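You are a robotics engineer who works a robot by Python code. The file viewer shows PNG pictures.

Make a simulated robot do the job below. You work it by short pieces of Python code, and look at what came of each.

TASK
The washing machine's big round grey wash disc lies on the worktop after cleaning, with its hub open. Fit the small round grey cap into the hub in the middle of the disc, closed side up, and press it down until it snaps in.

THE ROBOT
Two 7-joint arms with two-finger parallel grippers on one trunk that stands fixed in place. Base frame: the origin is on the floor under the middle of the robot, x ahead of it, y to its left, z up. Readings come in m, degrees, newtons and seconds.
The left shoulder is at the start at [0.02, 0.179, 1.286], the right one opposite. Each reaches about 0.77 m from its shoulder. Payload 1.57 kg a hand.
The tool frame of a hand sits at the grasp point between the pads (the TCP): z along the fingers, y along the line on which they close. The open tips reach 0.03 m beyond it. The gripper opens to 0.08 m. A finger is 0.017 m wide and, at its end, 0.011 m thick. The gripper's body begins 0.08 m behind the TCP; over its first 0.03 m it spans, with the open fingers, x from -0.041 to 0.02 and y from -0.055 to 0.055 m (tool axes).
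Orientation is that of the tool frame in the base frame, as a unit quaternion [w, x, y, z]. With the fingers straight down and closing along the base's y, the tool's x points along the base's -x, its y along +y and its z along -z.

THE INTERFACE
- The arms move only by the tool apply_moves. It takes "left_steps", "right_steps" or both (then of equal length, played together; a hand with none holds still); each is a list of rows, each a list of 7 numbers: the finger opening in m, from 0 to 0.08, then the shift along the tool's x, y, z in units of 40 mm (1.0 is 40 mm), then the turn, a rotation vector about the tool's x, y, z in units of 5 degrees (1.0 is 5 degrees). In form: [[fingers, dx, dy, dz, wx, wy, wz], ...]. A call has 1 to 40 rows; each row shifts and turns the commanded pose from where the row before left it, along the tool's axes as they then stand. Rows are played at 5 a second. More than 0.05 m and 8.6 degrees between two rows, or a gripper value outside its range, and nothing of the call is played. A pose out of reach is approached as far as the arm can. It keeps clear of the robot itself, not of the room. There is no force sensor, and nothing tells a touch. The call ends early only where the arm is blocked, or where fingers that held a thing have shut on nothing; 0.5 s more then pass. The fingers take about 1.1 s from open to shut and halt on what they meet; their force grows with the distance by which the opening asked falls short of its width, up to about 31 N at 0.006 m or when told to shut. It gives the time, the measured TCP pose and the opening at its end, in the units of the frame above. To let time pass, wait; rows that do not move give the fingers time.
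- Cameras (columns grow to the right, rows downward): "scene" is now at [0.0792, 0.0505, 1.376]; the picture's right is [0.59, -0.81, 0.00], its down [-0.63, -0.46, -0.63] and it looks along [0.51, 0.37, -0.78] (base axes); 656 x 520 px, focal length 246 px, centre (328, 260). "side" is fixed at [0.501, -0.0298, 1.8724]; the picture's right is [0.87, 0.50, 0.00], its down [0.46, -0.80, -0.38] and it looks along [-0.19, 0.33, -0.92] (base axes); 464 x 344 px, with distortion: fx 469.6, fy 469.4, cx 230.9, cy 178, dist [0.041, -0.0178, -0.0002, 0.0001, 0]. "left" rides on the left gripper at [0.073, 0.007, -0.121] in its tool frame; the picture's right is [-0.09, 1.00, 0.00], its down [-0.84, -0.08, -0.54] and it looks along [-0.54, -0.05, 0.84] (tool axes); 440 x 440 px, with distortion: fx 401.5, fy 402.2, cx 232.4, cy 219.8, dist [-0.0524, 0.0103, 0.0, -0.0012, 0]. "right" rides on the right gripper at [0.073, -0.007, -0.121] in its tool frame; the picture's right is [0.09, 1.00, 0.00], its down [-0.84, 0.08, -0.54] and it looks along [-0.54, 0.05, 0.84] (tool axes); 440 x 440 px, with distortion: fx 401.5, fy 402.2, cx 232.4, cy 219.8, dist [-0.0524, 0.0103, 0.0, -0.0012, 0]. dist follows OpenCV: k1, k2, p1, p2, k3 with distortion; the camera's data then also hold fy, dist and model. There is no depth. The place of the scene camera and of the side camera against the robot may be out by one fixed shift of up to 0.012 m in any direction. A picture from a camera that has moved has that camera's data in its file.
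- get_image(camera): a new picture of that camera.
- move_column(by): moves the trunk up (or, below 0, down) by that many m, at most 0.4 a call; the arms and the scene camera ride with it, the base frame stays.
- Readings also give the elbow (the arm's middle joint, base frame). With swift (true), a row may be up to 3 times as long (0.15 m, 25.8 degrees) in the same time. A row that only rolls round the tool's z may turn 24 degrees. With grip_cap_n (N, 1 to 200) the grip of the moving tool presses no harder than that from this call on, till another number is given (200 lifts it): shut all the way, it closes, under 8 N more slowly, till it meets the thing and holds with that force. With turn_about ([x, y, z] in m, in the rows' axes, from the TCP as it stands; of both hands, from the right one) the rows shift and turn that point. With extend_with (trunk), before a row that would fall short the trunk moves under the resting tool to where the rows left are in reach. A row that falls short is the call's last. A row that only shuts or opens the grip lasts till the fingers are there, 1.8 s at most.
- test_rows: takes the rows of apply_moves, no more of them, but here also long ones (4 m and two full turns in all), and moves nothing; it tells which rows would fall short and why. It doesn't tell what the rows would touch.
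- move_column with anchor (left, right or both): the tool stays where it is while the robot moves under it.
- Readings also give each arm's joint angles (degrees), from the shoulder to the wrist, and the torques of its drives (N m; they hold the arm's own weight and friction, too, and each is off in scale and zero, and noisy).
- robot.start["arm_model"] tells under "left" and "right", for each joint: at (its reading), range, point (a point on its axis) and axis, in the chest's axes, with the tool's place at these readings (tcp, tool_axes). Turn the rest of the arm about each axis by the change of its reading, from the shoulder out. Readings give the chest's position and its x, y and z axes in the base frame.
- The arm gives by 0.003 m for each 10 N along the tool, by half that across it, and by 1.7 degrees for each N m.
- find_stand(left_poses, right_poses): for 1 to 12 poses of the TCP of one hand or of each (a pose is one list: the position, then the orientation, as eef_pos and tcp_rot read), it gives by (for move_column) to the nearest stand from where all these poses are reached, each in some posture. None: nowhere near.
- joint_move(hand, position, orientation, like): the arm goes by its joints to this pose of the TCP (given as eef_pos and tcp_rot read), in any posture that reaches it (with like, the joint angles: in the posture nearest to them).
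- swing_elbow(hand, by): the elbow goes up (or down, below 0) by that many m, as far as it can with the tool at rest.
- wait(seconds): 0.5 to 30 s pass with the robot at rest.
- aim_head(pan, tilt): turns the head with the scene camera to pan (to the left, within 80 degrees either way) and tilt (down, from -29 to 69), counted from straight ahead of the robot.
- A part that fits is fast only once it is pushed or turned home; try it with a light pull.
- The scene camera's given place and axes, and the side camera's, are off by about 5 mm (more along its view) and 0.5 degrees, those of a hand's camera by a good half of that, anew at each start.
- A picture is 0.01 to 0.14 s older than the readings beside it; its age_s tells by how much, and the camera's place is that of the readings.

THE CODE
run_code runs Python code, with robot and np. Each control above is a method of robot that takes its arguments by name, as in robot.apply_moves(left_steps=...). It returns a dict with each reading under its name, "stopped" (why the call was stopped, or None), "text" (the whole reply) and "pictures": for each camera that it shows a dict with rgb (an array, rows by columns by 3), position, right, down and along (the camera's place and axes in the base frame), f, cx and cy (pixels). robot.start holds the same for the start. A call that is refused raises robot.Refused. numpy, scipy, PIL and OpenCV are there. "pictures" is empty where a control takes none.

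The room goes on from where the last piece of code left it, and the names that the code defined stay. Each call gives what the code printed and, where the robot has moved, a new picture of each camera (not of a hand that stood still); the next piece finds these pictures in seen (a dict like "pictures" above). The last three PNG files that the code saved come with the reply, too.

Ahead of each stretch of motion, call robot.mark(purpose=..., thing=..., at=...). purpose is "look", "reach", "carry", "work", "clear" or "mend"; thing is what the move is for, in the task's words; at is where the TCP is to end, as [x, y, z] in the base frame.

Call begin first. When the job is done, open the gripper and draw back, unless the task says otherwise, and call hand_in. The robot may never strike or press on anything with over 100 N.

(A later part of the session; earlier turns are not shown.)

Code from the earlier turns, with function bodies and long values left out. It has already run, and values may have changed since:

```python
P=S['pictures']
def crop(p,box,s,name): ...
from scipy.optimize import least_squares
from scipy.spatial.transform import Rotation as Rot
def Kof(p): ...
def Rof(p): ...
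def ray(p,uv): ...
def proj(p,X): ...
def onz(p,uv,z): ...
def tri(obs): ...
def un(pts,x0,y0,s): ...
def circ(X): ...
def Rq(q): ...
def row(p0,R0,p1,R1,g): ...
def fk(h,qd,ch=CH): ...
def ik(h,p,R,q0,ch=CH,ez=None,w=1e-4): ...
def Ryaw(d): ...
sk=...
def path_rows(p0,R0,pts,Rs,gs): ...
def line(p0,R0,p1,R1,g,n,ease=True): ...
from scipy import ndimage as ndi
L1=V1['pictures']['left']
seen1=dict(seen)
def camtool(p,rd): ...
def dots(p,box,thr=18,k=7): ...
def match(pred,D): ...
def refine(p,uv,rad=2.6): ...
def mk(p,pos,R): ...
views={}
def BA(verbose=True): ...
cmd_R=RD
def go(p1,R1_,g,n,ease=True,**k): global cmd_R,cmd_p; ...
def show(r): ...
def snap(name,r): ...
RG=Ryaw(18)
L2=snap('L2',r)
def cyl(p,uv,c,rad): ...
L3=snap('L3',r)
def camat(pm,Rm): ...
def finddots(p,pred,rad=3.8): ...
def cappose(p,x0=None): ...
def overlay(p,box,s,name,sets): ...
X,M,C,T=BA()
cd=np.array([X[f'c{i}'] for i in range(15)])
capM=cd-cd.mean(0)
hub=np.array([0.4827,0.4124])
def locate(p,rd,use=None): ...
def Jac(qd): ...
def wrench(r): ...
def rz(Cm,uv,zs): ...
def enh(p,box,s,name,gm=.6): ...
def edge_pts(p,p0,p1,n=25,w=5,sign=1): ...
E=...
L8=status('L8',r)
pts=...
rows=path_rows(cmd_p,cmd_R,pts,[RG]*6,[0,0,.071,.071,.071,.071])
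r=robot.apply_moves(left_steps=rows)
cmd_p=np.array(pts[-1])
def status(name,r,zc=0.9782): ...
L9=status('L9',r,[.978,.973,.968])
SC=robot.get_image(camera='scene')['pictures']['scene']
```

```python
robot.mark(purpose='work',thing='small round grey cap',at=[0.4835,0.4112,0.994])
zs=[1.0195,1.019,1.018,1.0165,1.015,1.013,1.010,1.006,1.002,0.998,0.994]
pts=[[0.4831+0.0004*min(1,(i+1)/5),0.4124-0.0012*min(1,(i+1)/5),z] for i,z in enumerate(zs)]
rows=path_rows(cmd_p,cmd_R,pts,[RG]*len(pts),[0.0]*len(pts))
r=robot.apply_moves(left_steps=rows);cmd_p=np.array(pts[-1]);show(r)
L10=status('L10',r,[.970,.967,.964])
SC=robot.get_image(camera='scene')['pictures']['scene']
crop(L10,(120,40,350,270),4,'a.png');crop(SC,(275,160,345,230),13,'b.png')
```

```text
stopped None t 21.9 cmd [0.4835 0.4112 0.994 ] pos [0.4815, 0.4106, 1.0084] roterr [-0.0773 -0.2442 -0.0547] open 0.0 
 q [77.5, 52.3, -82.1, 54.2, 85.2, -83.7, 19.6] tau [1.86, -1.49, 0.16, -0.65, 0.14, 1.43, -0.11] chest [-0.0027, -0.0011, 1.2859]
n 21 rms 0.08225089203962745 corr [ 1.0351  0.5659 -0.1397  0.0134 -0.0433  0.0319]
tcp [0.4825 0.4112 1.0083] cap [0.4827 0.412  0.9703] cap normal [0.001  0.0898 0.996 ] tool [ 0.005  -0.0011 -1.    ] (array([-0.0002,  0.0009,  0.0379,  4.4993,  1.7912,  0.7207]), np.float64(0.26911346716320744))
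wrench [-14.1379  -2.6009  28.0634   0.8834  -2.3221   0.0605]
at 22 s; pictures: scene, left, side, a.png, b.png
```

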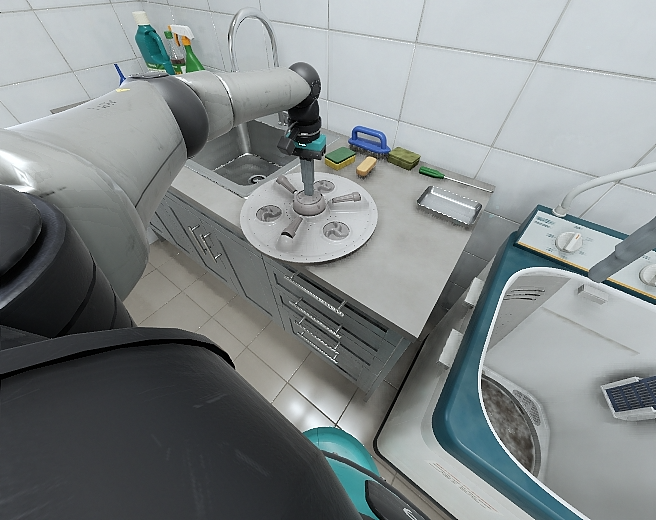

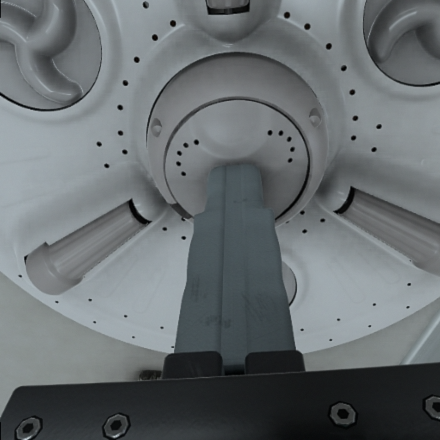

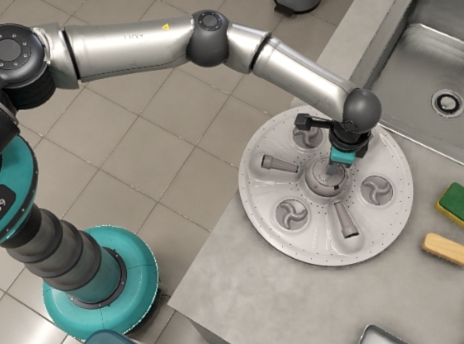

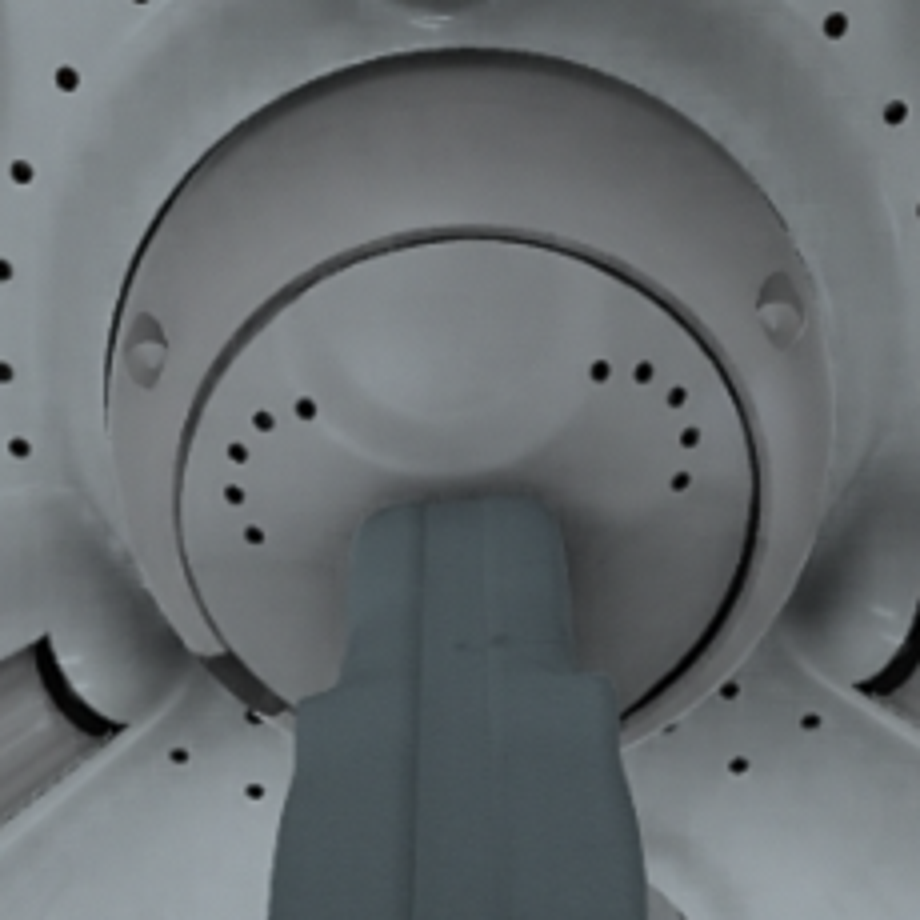

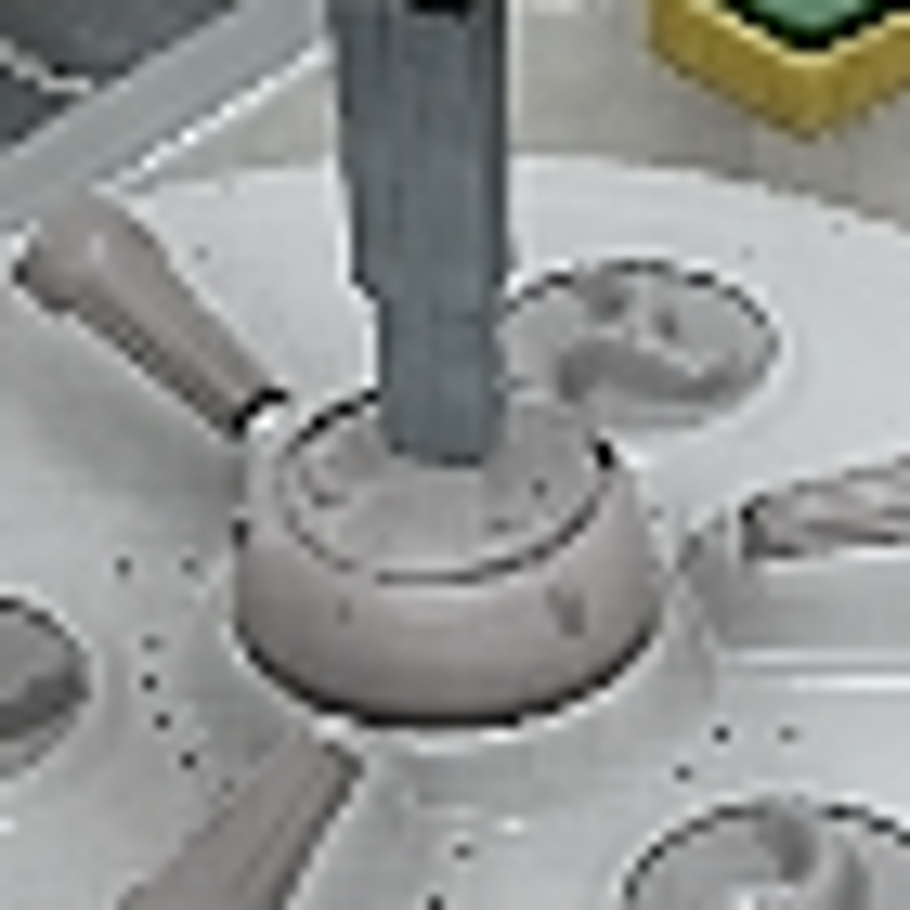

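```python
def capworld(L,r,idx=range(15),zs=(.970,.967,.964)):
    idx=list(idx);p_,R_=locate(L,r);Cm=camat(p_,R_);best=None
    def pts(x): return x[:3]+Rot.from_rotvec(np.radians(x[3:])).apply(capM[idx])
    for z in zs:
        x=np.r_[hub,z,0,0,0]
        for it in range(2):
            d=finddots(L,proj(Cm,pts(x)))
            s=least_squares(lambda x:(proj(Cm,pts(x))-d).ravel(),x,x_scale=[1e-3]*3+[1]*3);x=s.x
        if best is None or s.cost<best.cost: best=s
    return best.x,np.sqrt(np.mean(best.fun**2))
print(capworld(L9,views['L9'][2]));print(capworld(L9,views['L9'][2],range(10)));print(capworld(L10,r,range(10)));print(capworld(L8,views['L8'][2],zs=[.978]))
enh(L10,(150,85,325,235),6,'a.png',.7);enh(L9,(150,80,325,230),6,'b.png',.7)
```

```text
n 28 rms 0.07212496308553107 corr [-1.3575  0.6334 -0.7293  0.1137  0.0702  0.0392]
(array([ 0.4827,  0.4122,  0.9704, -3.1848, -0.0543,  0.2994]), np.float64(0.055857569343538936))
n 28 rms 0.07212496308553107 corr [-1.3575  0.6334 -0.7293  0.1137  0.0702  0.0392]
(array([ 0.4827,  0.4122,  0.9704, -3.2868, -0.3921,  0.2136]), np.float64(0.03312080976100319))
n 21 rms 0.08225089203962745 corr [ 1.0351  0.5659 -0.1397  0.0134 -0.0433  0.0319]
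(array([ 0.4827,  0.4122,  0.9703, -3.3351, -0.3343,  0.2351]), np.float64(0.04484805856856395))
n 28 rms 0.10174995270580312 corr [-1.4736 -0.5824 -1.0789  0.1112 -0.0037  0.0499]
(array([ 0.4826,  0.4119,  0.9782, -0.2442, -0.1325,  0.1476]), np.float64(0.09857214735202229))
at 22 s; pictures: a.png, b.png
```

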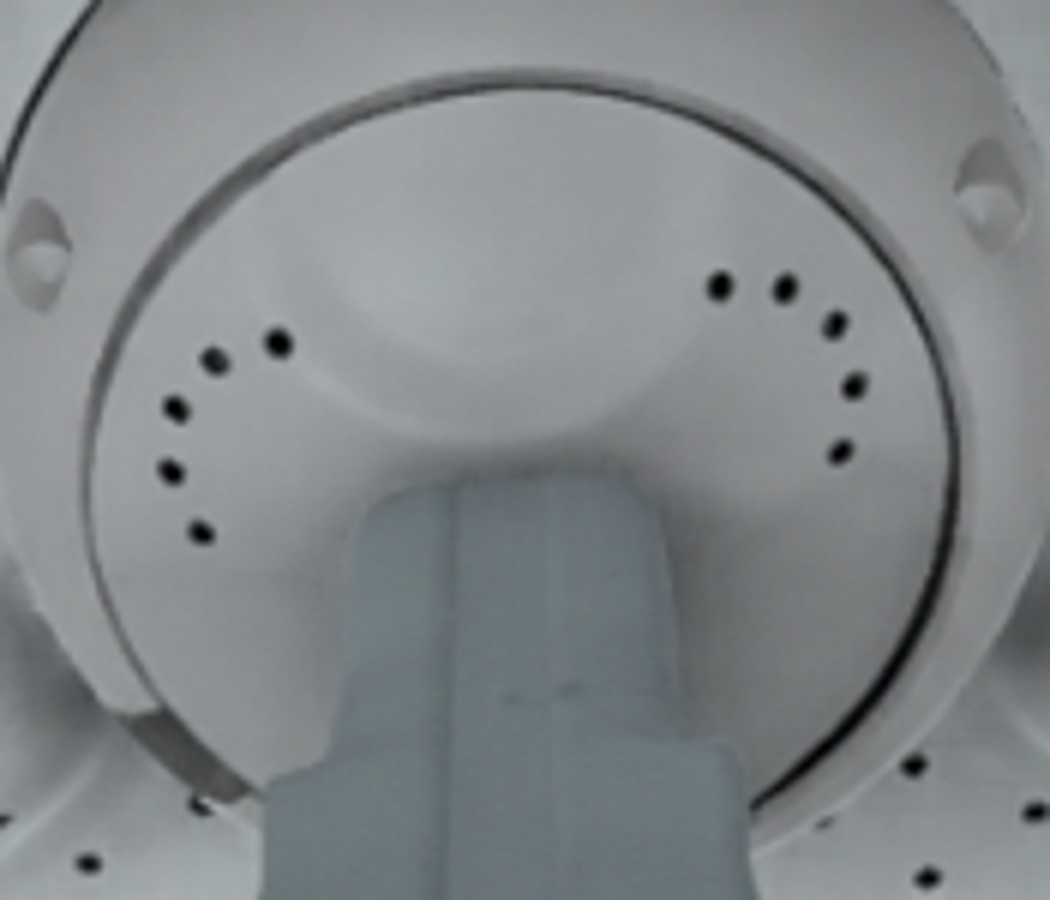

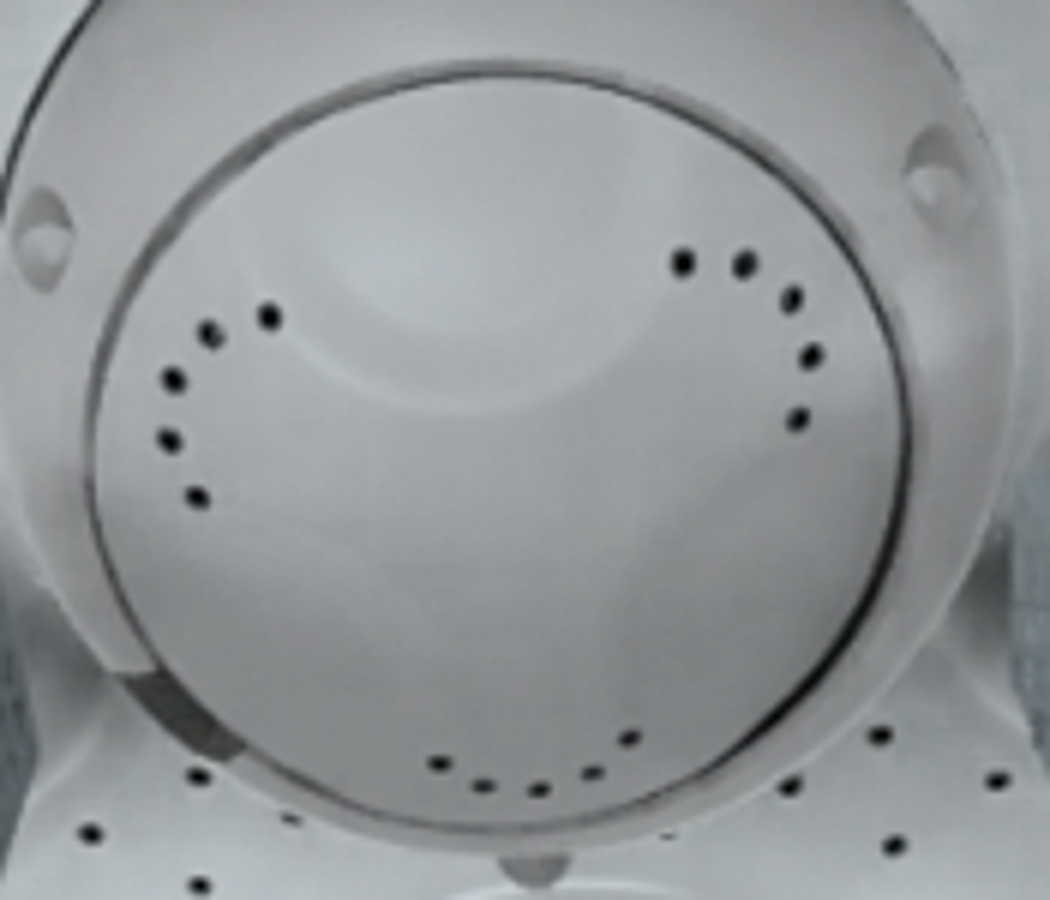

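```python
robot.mark(purpose='work',thing='small round grey cap',at=[0.4833,0.4112,0.9855])
r=go([0.4833,0.4112,0.9855],RG,0.0,4,ease=False)
L11=snap('L11',r);print(locate(L11,r)[0],capworld(L11,r,range(10)),wrench(r)[0])
SC=robot.get_image(camera='scene')['pictures']['scene']
enh(L11,(150,85,325,235),6,'a.png',.7);crop(SC,(275,160,345,230),13,'b.png')
```

```text
stopped None t 22.9 cmd [0.4833 0.4112 0.9855] pos [0.4815, 0.4107, 1.0084] roterr [-0.3988 -0.4111  0.0584] open 0.0 
 q [77.4, 51.9, -81.8, 53.4, 85.2, -83.7, 19.2] tau [-4.62, -3.71, -2.52, -0.26, 0.34, 2.04, -0.12] chest [-0.0031, -0.0027, 1.2863]
n 21 rms 0.08541665585718945 corr [ 1.0394  0.5112 -0.2155  0.2286  0.0069  0.0296]
n 21 rms 0.08541665585718945 corr [ 1.0394  0.5112 -0.2155  0.2286  0.0069  0.0296]
[0.4825 0.4112 1.0082] (array([ 0.4828,  0.4122,  0.9703, -3.2385, -0.3928,  0.3767]), np.float64(0.0355549588210138)) [-15.6632  -0.4269  43.1817   0.6093  -2.0578   0.0756]
at 23 s; pictures: scene, side, a.png, b.png
```

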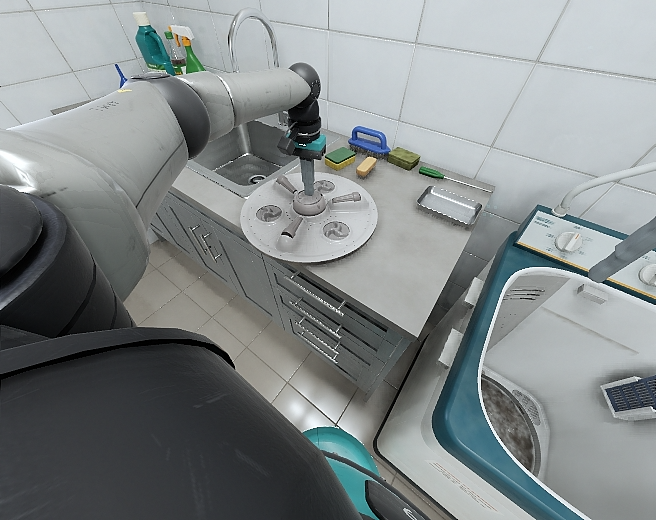

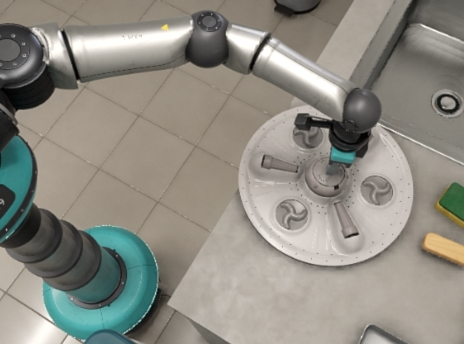

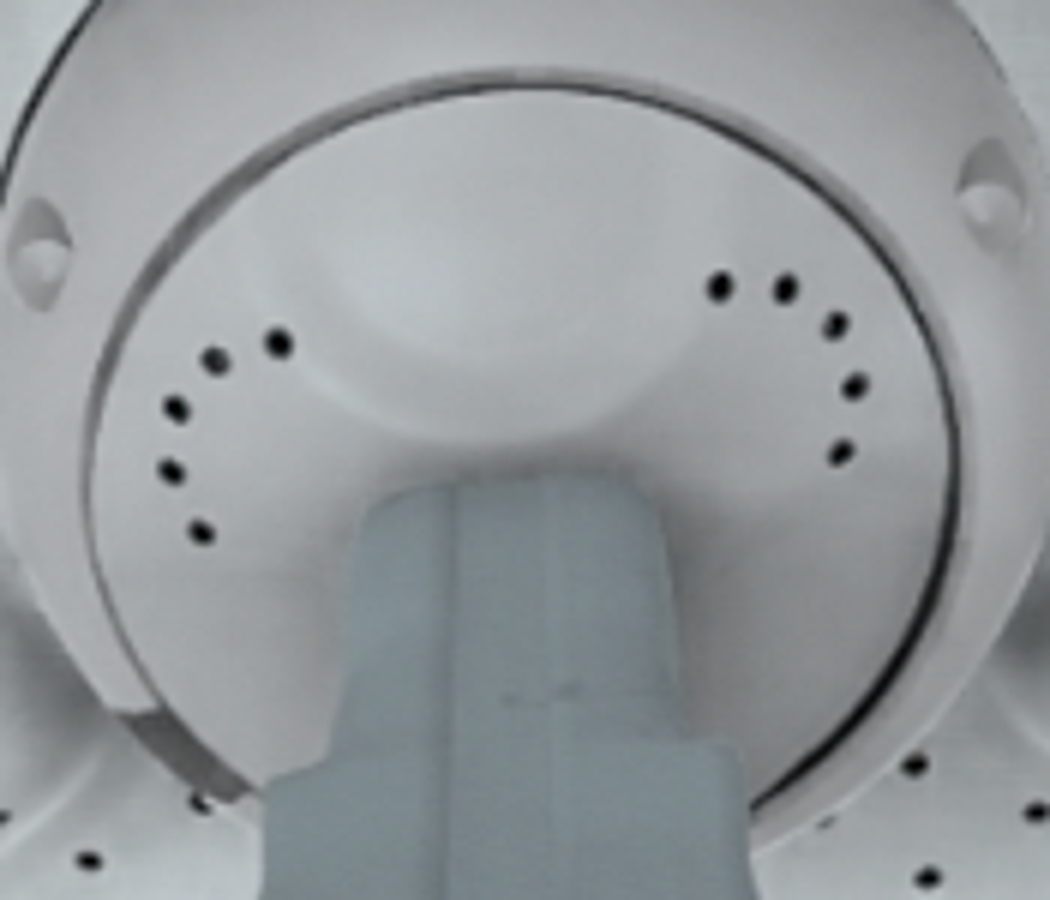

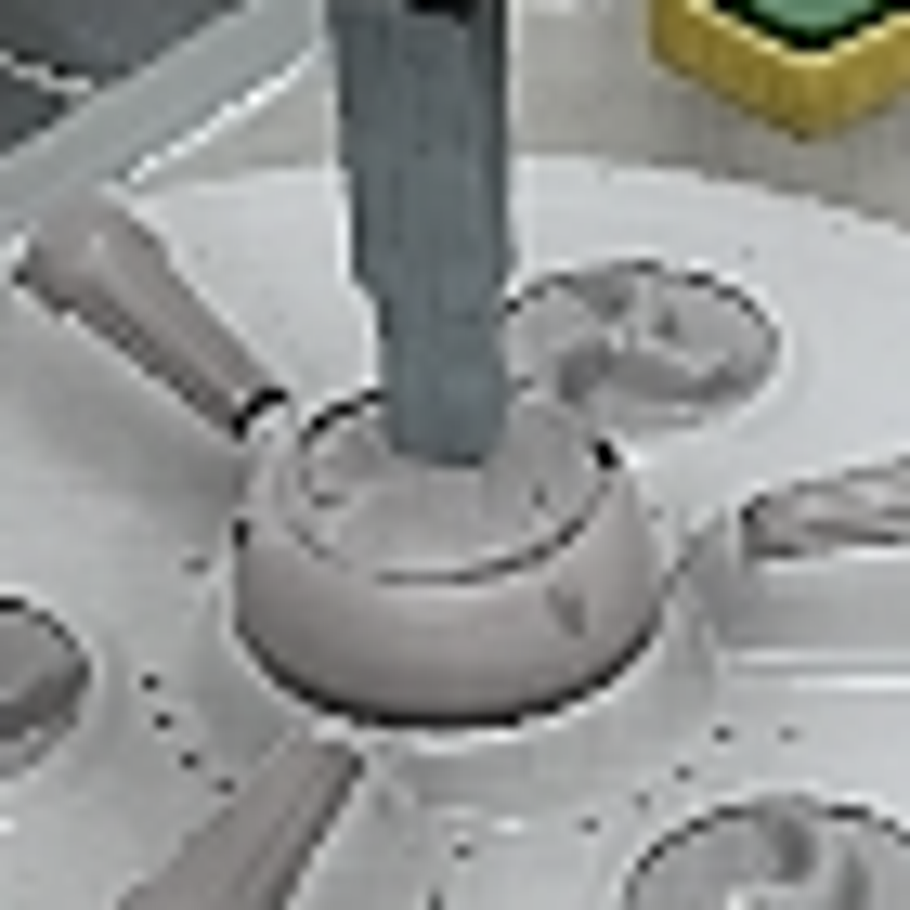

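```python
robot.mark(purpose='mend',thing='small round grey cap',at=[0.4833,0.4145,1.005])
pts=[[0.4833,0.4112,0.995],[0.4833,0.4114,1.003],[0.4833,0.4122,1.005],[0.4833,0.4134,1.005],[0.4833,0.4145,1.005]]
rows=path_rows(cmd_p,cmd_R,pts,[RG]*len(pts),[0.0]*len(pts))
r=robot.apply_moves(left_steps=rows);cmd_p=np.array(pts[-1]);show(r)
L12=snap('L12',r);print(locate(L12,r)[0],capworld(L12,r,range(10)),wrench(r)[0])
SC=robot.get_image(camera='scene')['pictures']['scene']
enh(L12,(150,85,325,235),6,'a.png',.7);crop(SC,(275,160,345,230),13,'b.png')
```

```text
stopped None t 24.0 cmd [0.4833 0.4145 1.005 ] pos [0.4819, 0.4108, 1.0086] roterr [-0.0359  0.2264 -0.2811] open 0.0 
 q [77.5, 52.3, -81.6, 54.4, 84.9, -84.3, 19.6] tau [10.77, 3.89, 3.95, -0.95, -0.75, 0.35, -0.15] chest [-0.0003, -0.0009, 1.2864]
n 21 rms 0.09094867683785585 corr [ 1.0281  0.465  -0.1764 -0.0648 -0.1697  0.1608]
n 21 rms 0.09094867683785585 corr [ 1.0281  0.465  -0.1764 -0.0648 -0.1697  0.1608]
[0.4829 0.4113 1.0084] (array([ 0.4829,  0.4122,  0.9704, -3.2909, -0.1329,  0.3615]), np.float64(0.05514971654087762)) [ 1.2509 -3.6757  4.0195  0.2066  0.3427  0.0891]
at 24 s; pictures: scene, side, a.png, b.png
```

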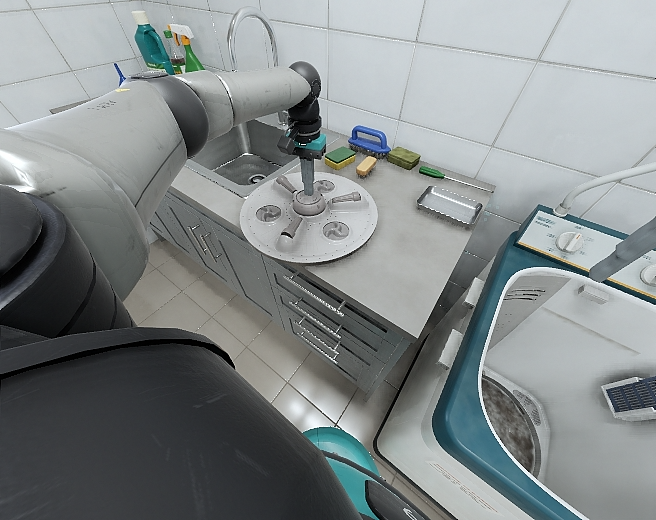

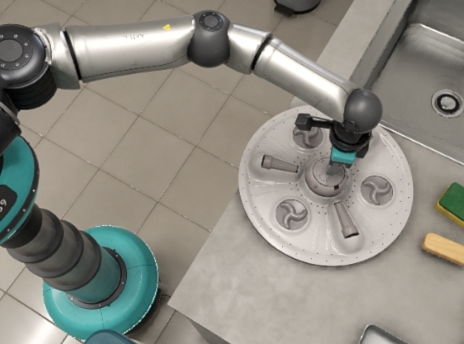

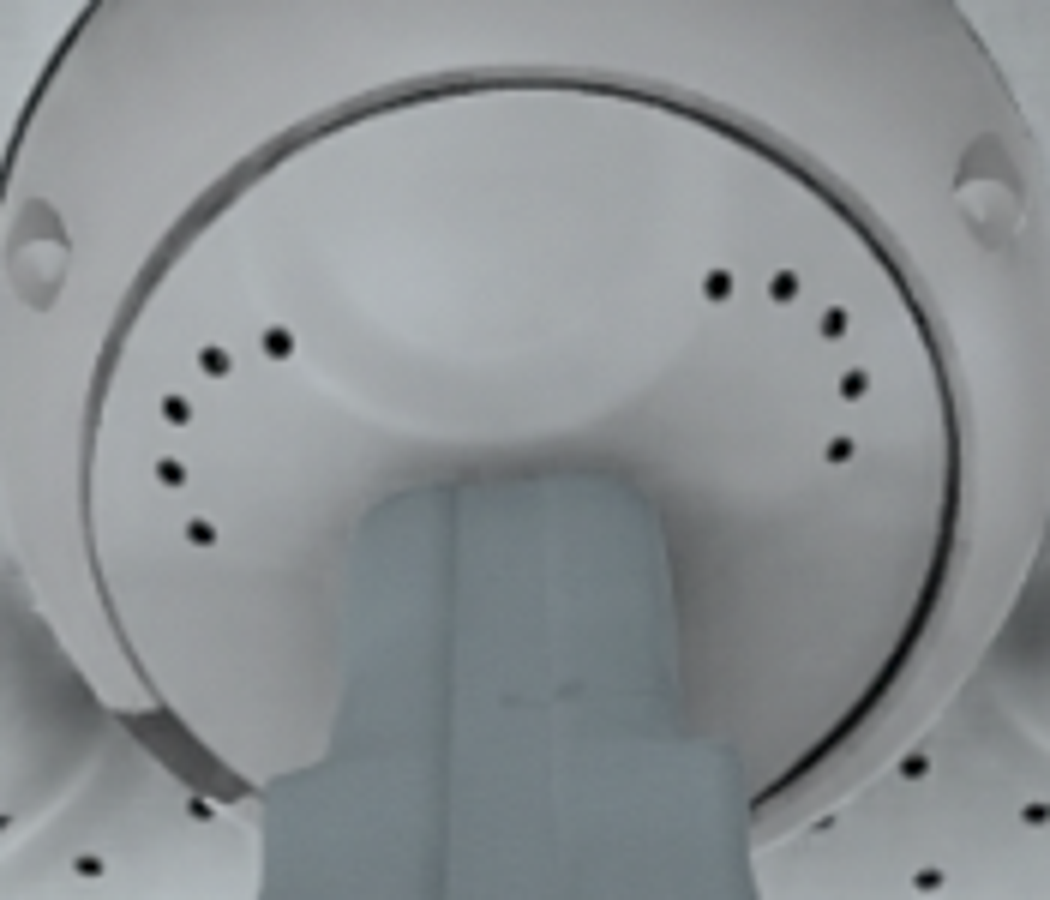

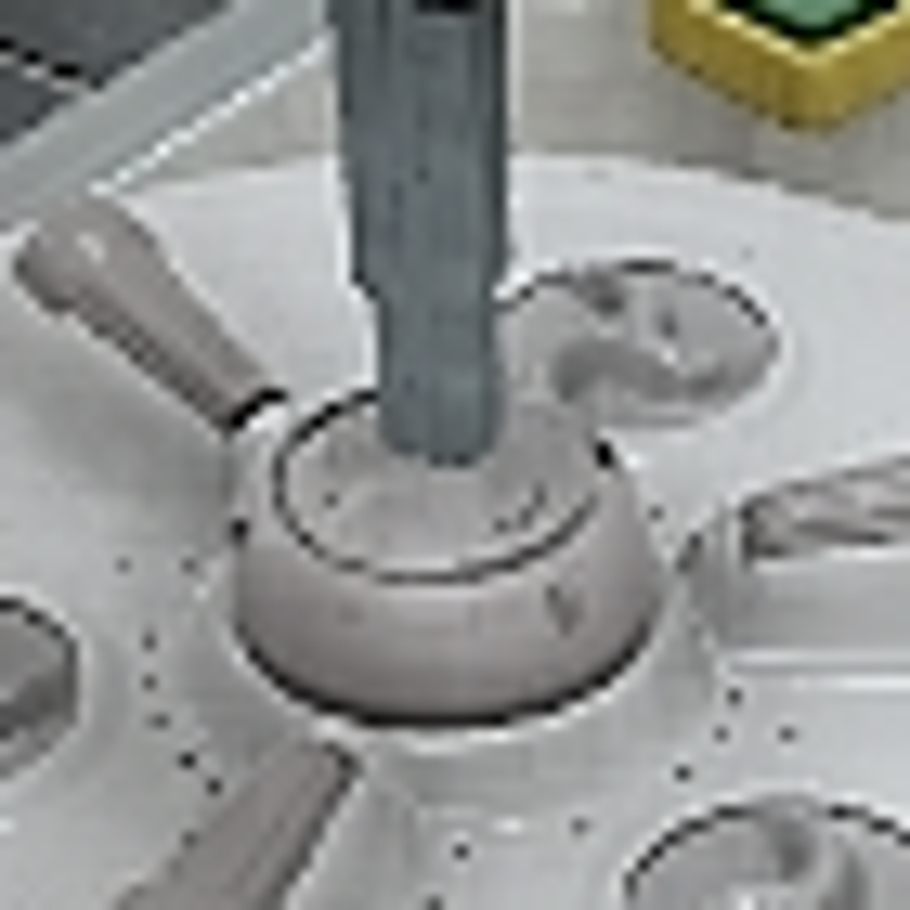

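```python
robot.mark(purpose='mend',thing='small round grey cap',at=[0.4833,0.4124,1.012])
pts=[[0.4833,0.4150,1.008],[0.4833,0.4142,1.0115],[0.4833,0.4132,1.012],[0.4833,0.4124,1.012]]
rows=path_rows(cmd_p,cmd_R,pts,[RG]*len(pts),[0.0,0.0,0.044,0.044])
r=robot.apply_moves(left_steps=rows);cmd_p=np.array(pts[-1]);show(r)
np.set_printoptions(precision=5)
L13=snap('L13',r);print(locate(L13,r)[0],capworld(L13,r,range(10)),capworld(L13,r),wrench(r)[0])
print(capworld(L9,views['L9'][2]))
SC=robot.get_image(camera='scene')['pictures']['scene']
enh(L13,(150,85,325,235),6,'a.png',.7);crop(SC,(275,160,345,230),13,'b.png')
```

```text
stopped None t 25.1 cmd [0.4833 0.4124 1.012 ] pos [0.4836, 0.4121, 1.0121] roterr [ 0.2084  0.149  -0.1679] open 0.0443 
 q [77.9, 52.8, -81.5, 55.3, 84.6, -85.0, 20.1] tau [12.64, 2.44, 5.34, -0.1, 0.03, 0.15, -0.1] chest [-0.0003, -0.0001, 1.2863]
n 26 rms 0.0981159062938765 corr [-1.49707 -0.53016  0.45153 -0.07888 -0.02639  0.06264]
n 26 rms 0.0981159062938765 corr [-1.49707 -0.53016  0.45153 -0.07888 -0.02639  0.06264]
n 26 rms 0.0981159062938765 corr [-1.49707 -0.53016  0.45153 -0.07888 -0.02639  0.06264]
[0.4821  0.41157 1.01255] (array([ 0.48284,  0.41222,  0.97101, -3.55808, -2.266  ,  0.18954]), np.float64(0.12271973189362279)) (array([ 0.48282,  0.41222,  0.97055, -3.6084 ,  0.01764,  0.42472]), np.float64(0.15733716977407444)) [-0.10603 -1.0265  -0.58188  0.33333 -0.21063  0.03923]
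n 28 rms 0.07212496308553107 corr [-1.3575   0.6334  -0.72928  0.11369  0.07019  0.0392 ]
(array([ 0.48265,  0.41216,  0.97039, -3.18484, -0.05431,  0.29941]), np.float64(0.055857569343538936))
at 25 s; pictures: scene, left, side, a.png, b.png
```

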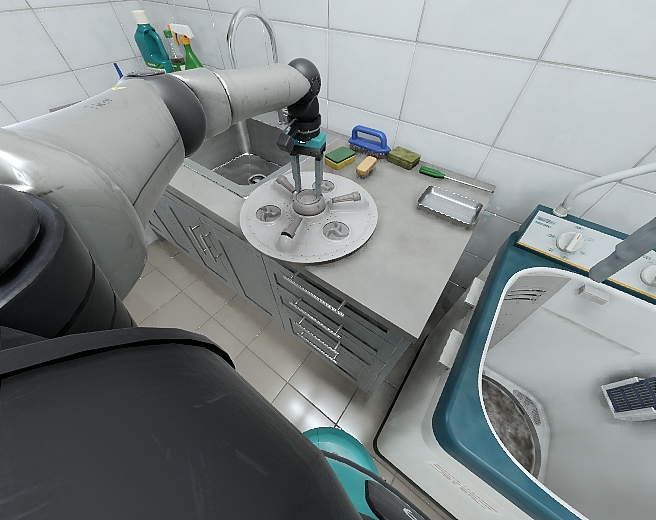

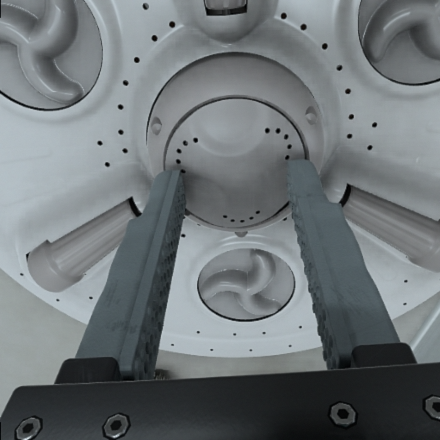

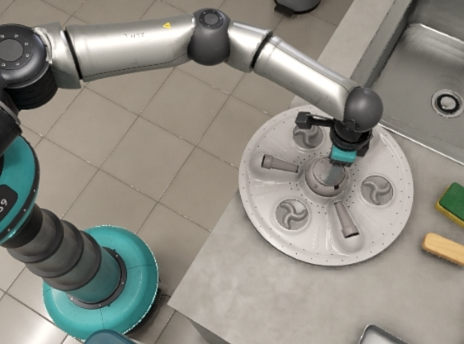

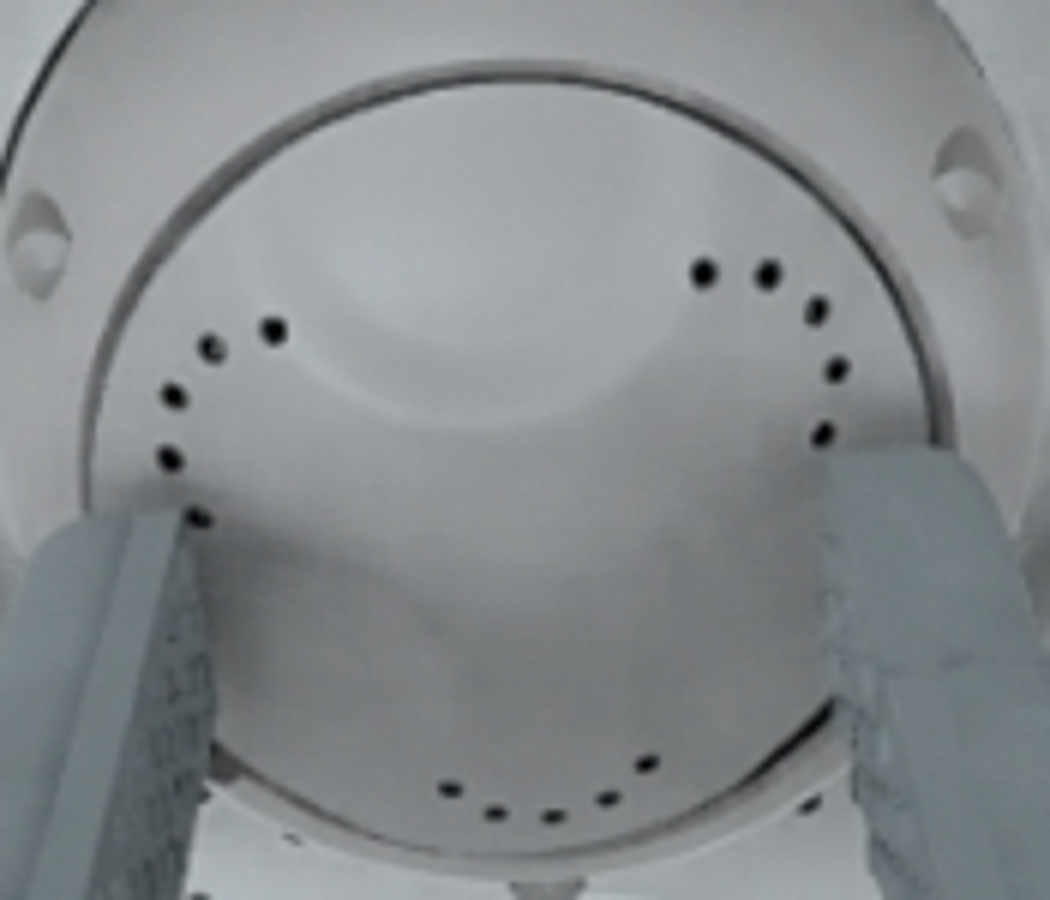

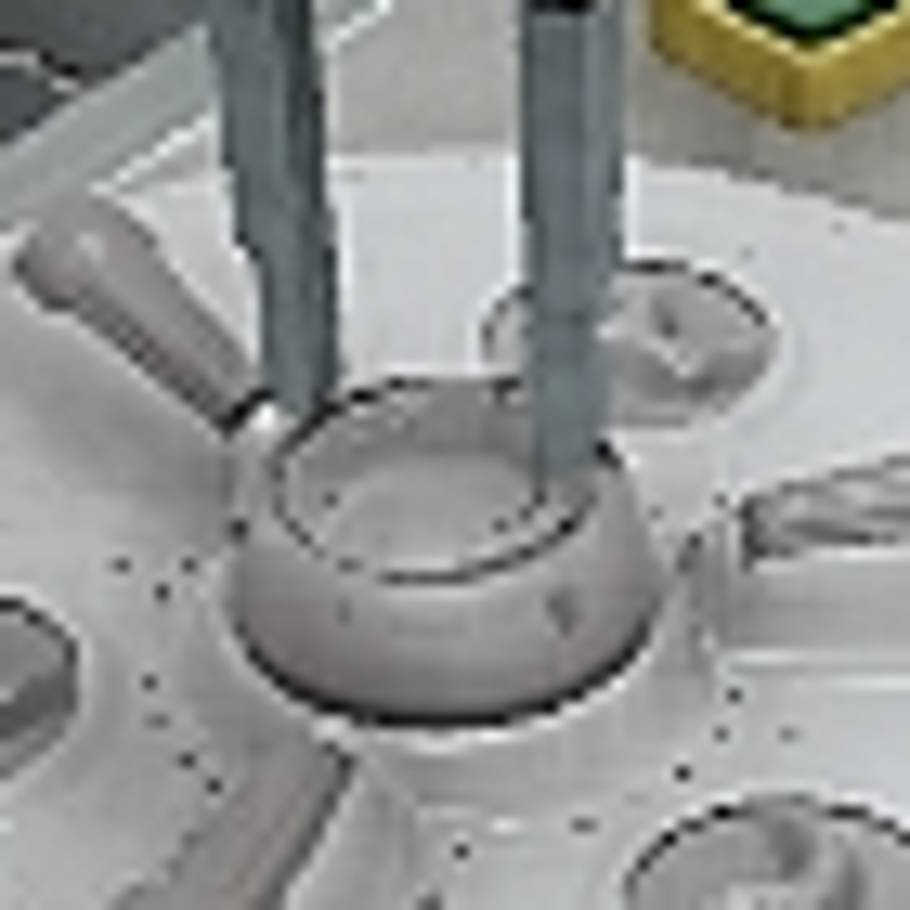

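```python
robot.mark(purpose='work',thing='small round grey cap',at=[0.4835,0.4130,0.993])
r=go([0.4835,0.4130,0.993],RG,0.044,5,ease=False)
vis=[0,1,2,3,5,6,7,8,10,11,12,13,14]
L14=snap('L14',r);print(locate(L14,r)[0],capworld(L14,r,vis),wrench(r)[0])
SC=robot.get_image(camera='scene')['pictures']['scene']
enh(L14,(150,85,325,245),6,'a.png',.7);crop(SC,(275,160,345,230),13,'b.png')
```

```text
stopped None t 26.4 cmd [0.4835 0.413  0.993 ] pos [0.4842, 0.413, 1.0036] roterr [ 0.22631  0.03584 -0.05475] open 0.0442 
 q [76.7, 51.7, -81.2, 53.5, 84.1, -83.8, 19.4] tau [4.73, -0.73, 1.21, 0.02, 0.5, 1.14, -0.07] chest [-0.0018, -0.0017, 1.2874]
n 26 rms 0.09880271429704202 corr [-1.49634 -1.27569  0.15193  0.17324 -0.0411   0.0528 ]
n 26 rms 0.09880271429704202 corr [-1.49634 -1.27569  0.15193  0.17324 -0.0411   0.0528 ]
[0.4827  0.41172 1.00375] (array([ 0.48298,  0.41229,  0.96891, -0.15642,  0.09514, -0.03237]), np.float64(0.18245753322416144)) [-6.24286  0.28027 21.16365  0.46837 -0.73479  0.00674]
at 26 s; pictures: scene, left, side, a.png, b.png
```

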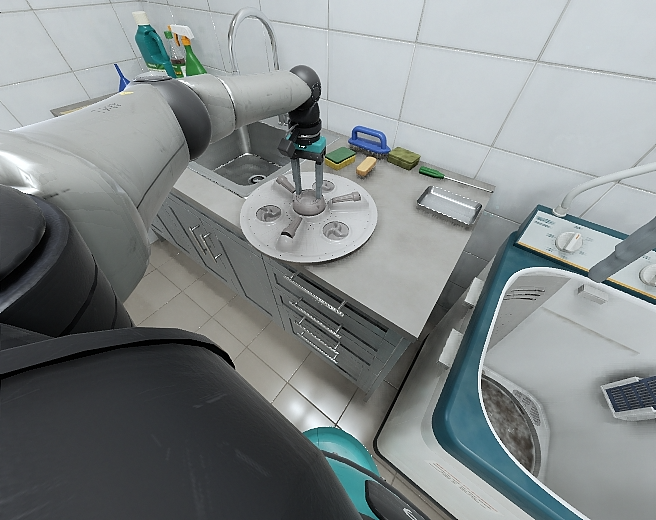

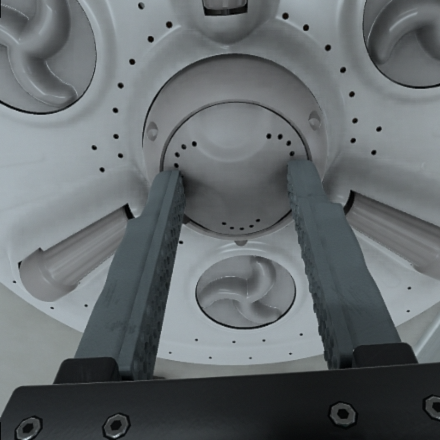

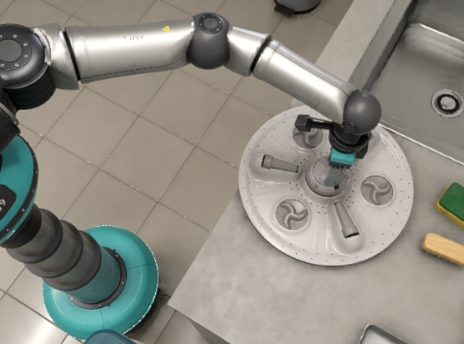

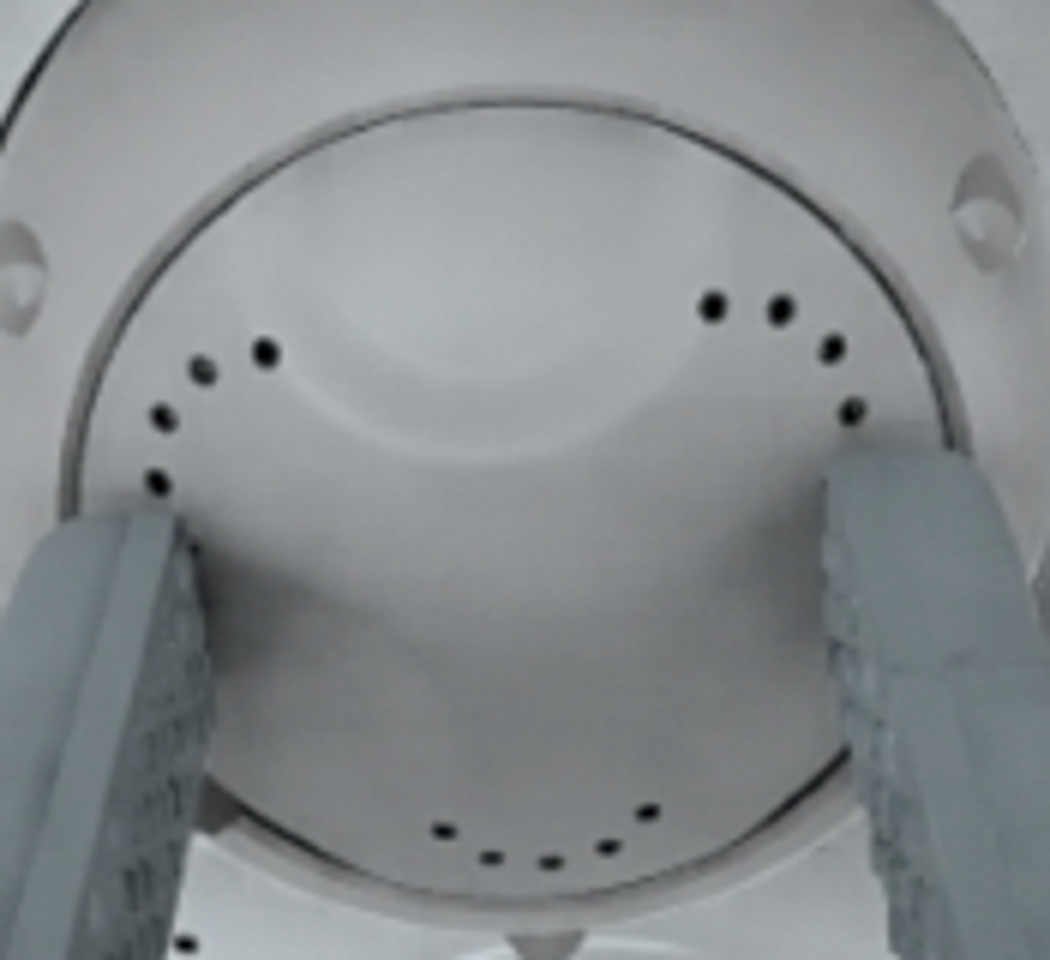

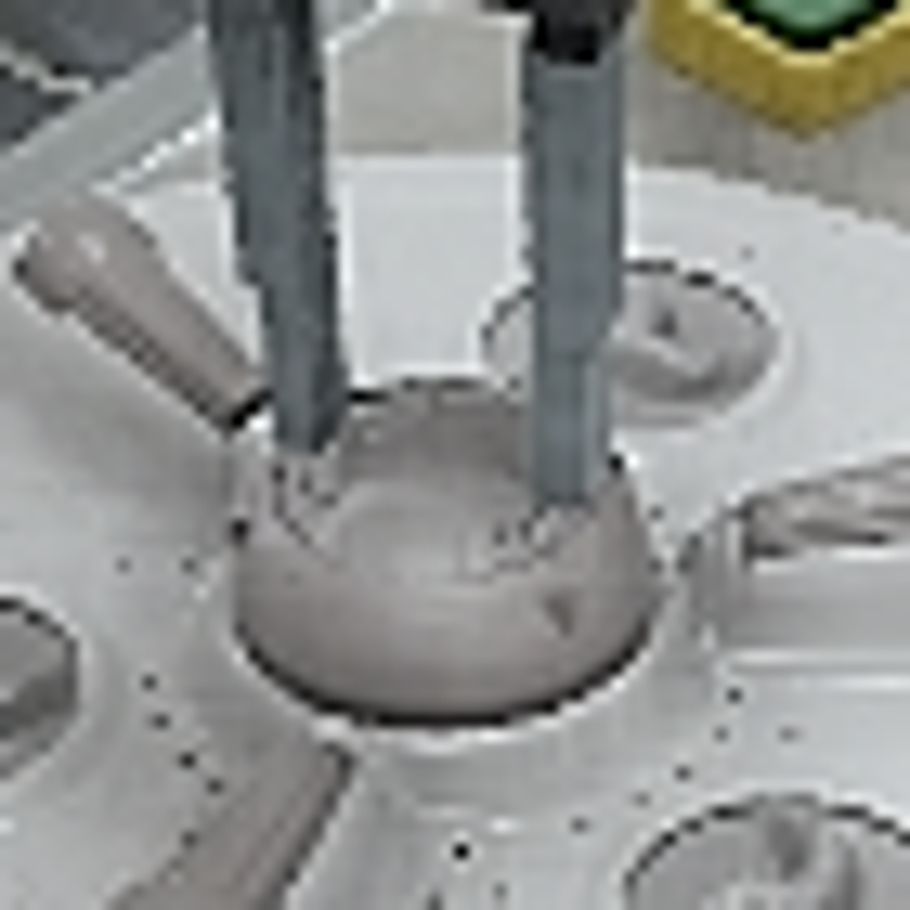

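```python
robot.mark(purpose='work',thing='small round grey cap',at=[0.4833,0.4130,0.983])
r=go([0.4833,0.4130,0.983],RG,0.044,3,ease=False)
L15=snap('L15',r);print(locate(L15,r)[0],capworld(L15,r,vis),wrench(r)[0])
SC=robot.get_image(camera='scene')['pictures']['scene']
enh(L15,(150,85,325,245),6,'a.png',.7);crop(SC,(275,160,345,230),13,'b.png')
```

```text
stopped None t 27.2 cmd [0.4833 0.413  0.983 ] pos [0.4841, 0.4129, 1.0036] roterr [ 0.50638 -0.26777 -0.05475] open 0.0443 
 q [76.5, 51.5, -81.0, 53.1, 83.9, -83.6, 19.3] tau [-2.41, -2.61, -1.85, -0.33, 0.64, 1.87, -0.08] chest [-0.0041, -0.0024, 1.2875]
n 26 rms 0.09880060112580048 corr [-1.49459 -1.3423   0.08129  0.11421  0.03281  0.10967]
n 26 rms 0.09880060112580048 corr [-1.49459 -1.3423   0.08129  0.11421  0.03281  0.10967]
[0.48261 0.41156 1.00368] (array([ 0.48298,  0.41226,  0.9689 , -0.16028,  0.1235 , -0.04121]), np.float64(0.17212597786198294)) [-11.28864  -0.34424  38.70919   0.74282  -1.21326   0.0138 ]
at 27 s; pictures: scene, side, a.png, b.png
```

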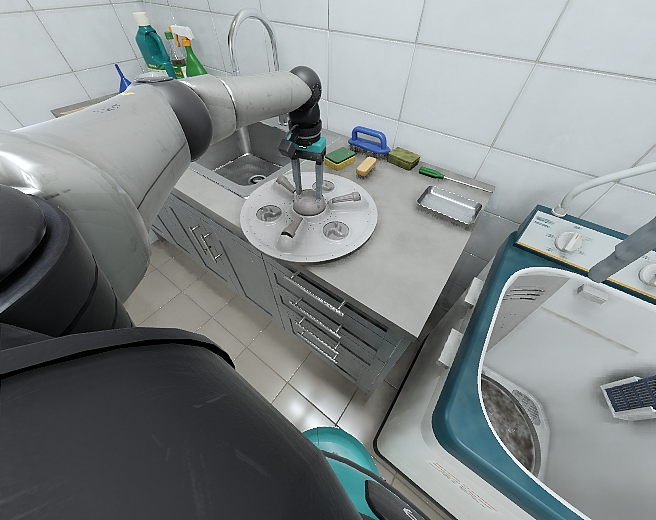

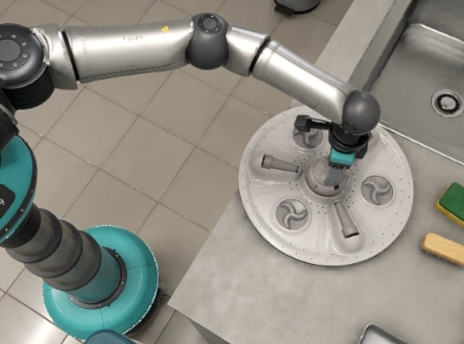

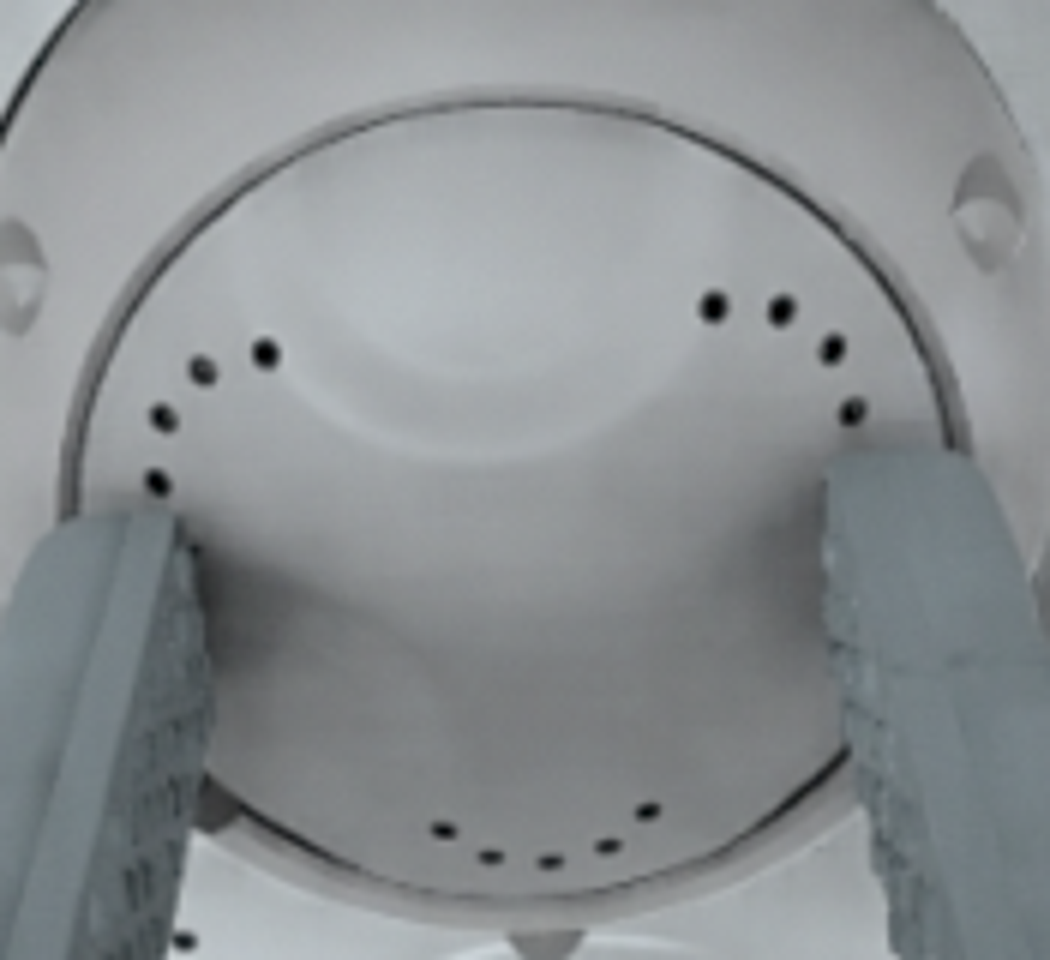

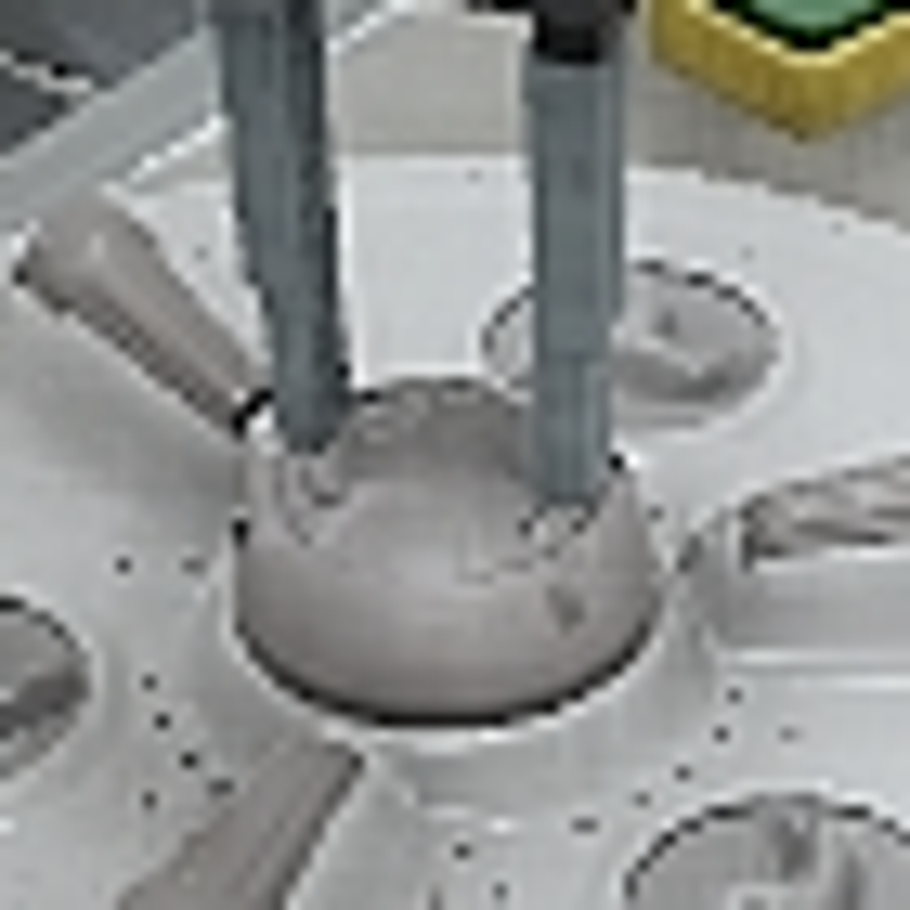

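```python
robot.mark(purpose='work',thing='small round grey cap',at=[0.4835,0.4128,1.02])
pts=[[0.4834,0.4128,0.992],[0.4835,0.4126,0.9995],[0.4835,0.4126,0.9995],[0.4835,0.4126,0.9995],[0.4835,0.4128,1.008],[0.4835,0.4128,1.02]]
Rs=[RG,RG,Ryaw(15.5),Ryaw(13),Ryaw(13),Ryaw(13)]
rows=path_rows(cmd_p,cmd_R,pts,Rs,[0.044]*6)
r=robot.apply_moves(left_steps=rows);cmd_p=np.array(pts[-1]);cmd_R=Rs[-1];show(r)
L16=snap('L16',r);print(locate(L16,r)[0],capworld(L16,r,vis),capworld(L16,r),wrench(r)[0])
SC=robot.get_image(camera='scene')['pictures']['scene']
enh(L16,(150,80,325,240),6,'a.png',.7);crop(SC,(275,160,345,230),13,'b.png')
```

```text
stopped None t 28.9 cmd [0.4835 0.4128 1.02  ] pos [0.4844, 0.4134, 1.0187] roterr [ 0.01297 -0.11382 -0.1425 ] open 0.044 
 q [80.1, 53.2, -84.1, 55.7, 86.2, -84.9, 15.2] tau [12.73, 2.04, 5.41, 0.01, 0.02, 0.13, -0.06] chest [0.0001, 0.0007, 1.2858]
n 25 rms 0.08632922338814317 corr [-1.77921 -0.69092  1.35734  0.09835 -0.00785  0.22313]
n 25 rms 0.08632922338814317 corr [-1.77921 -0.69092  1.35734  0.09835 -0.00785  0.22313]
n 25 rms 0.08632922338814317 corr [-1.77921 -0.69092  1.35734  0.09835 -0.00785  0.22313]
[0.48262 0.41271 1.02006] (array([ 0.48284,  0.41237,  0.96898, -0.0287 ,  0.01308, -0.05209]), np.float64(0.056979030012363964)) (array([ 0.48284,  0.41238,  0.96901,  0.03072,  0.09186, -0.04867]), np.float64(0.0891096836828671)) [-1.03572 -0.53955 -0.81922  0.20127 -0.45614 -0.00018]
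at 29 s; pictures: scene, right, left, side, a.png, b.png
```

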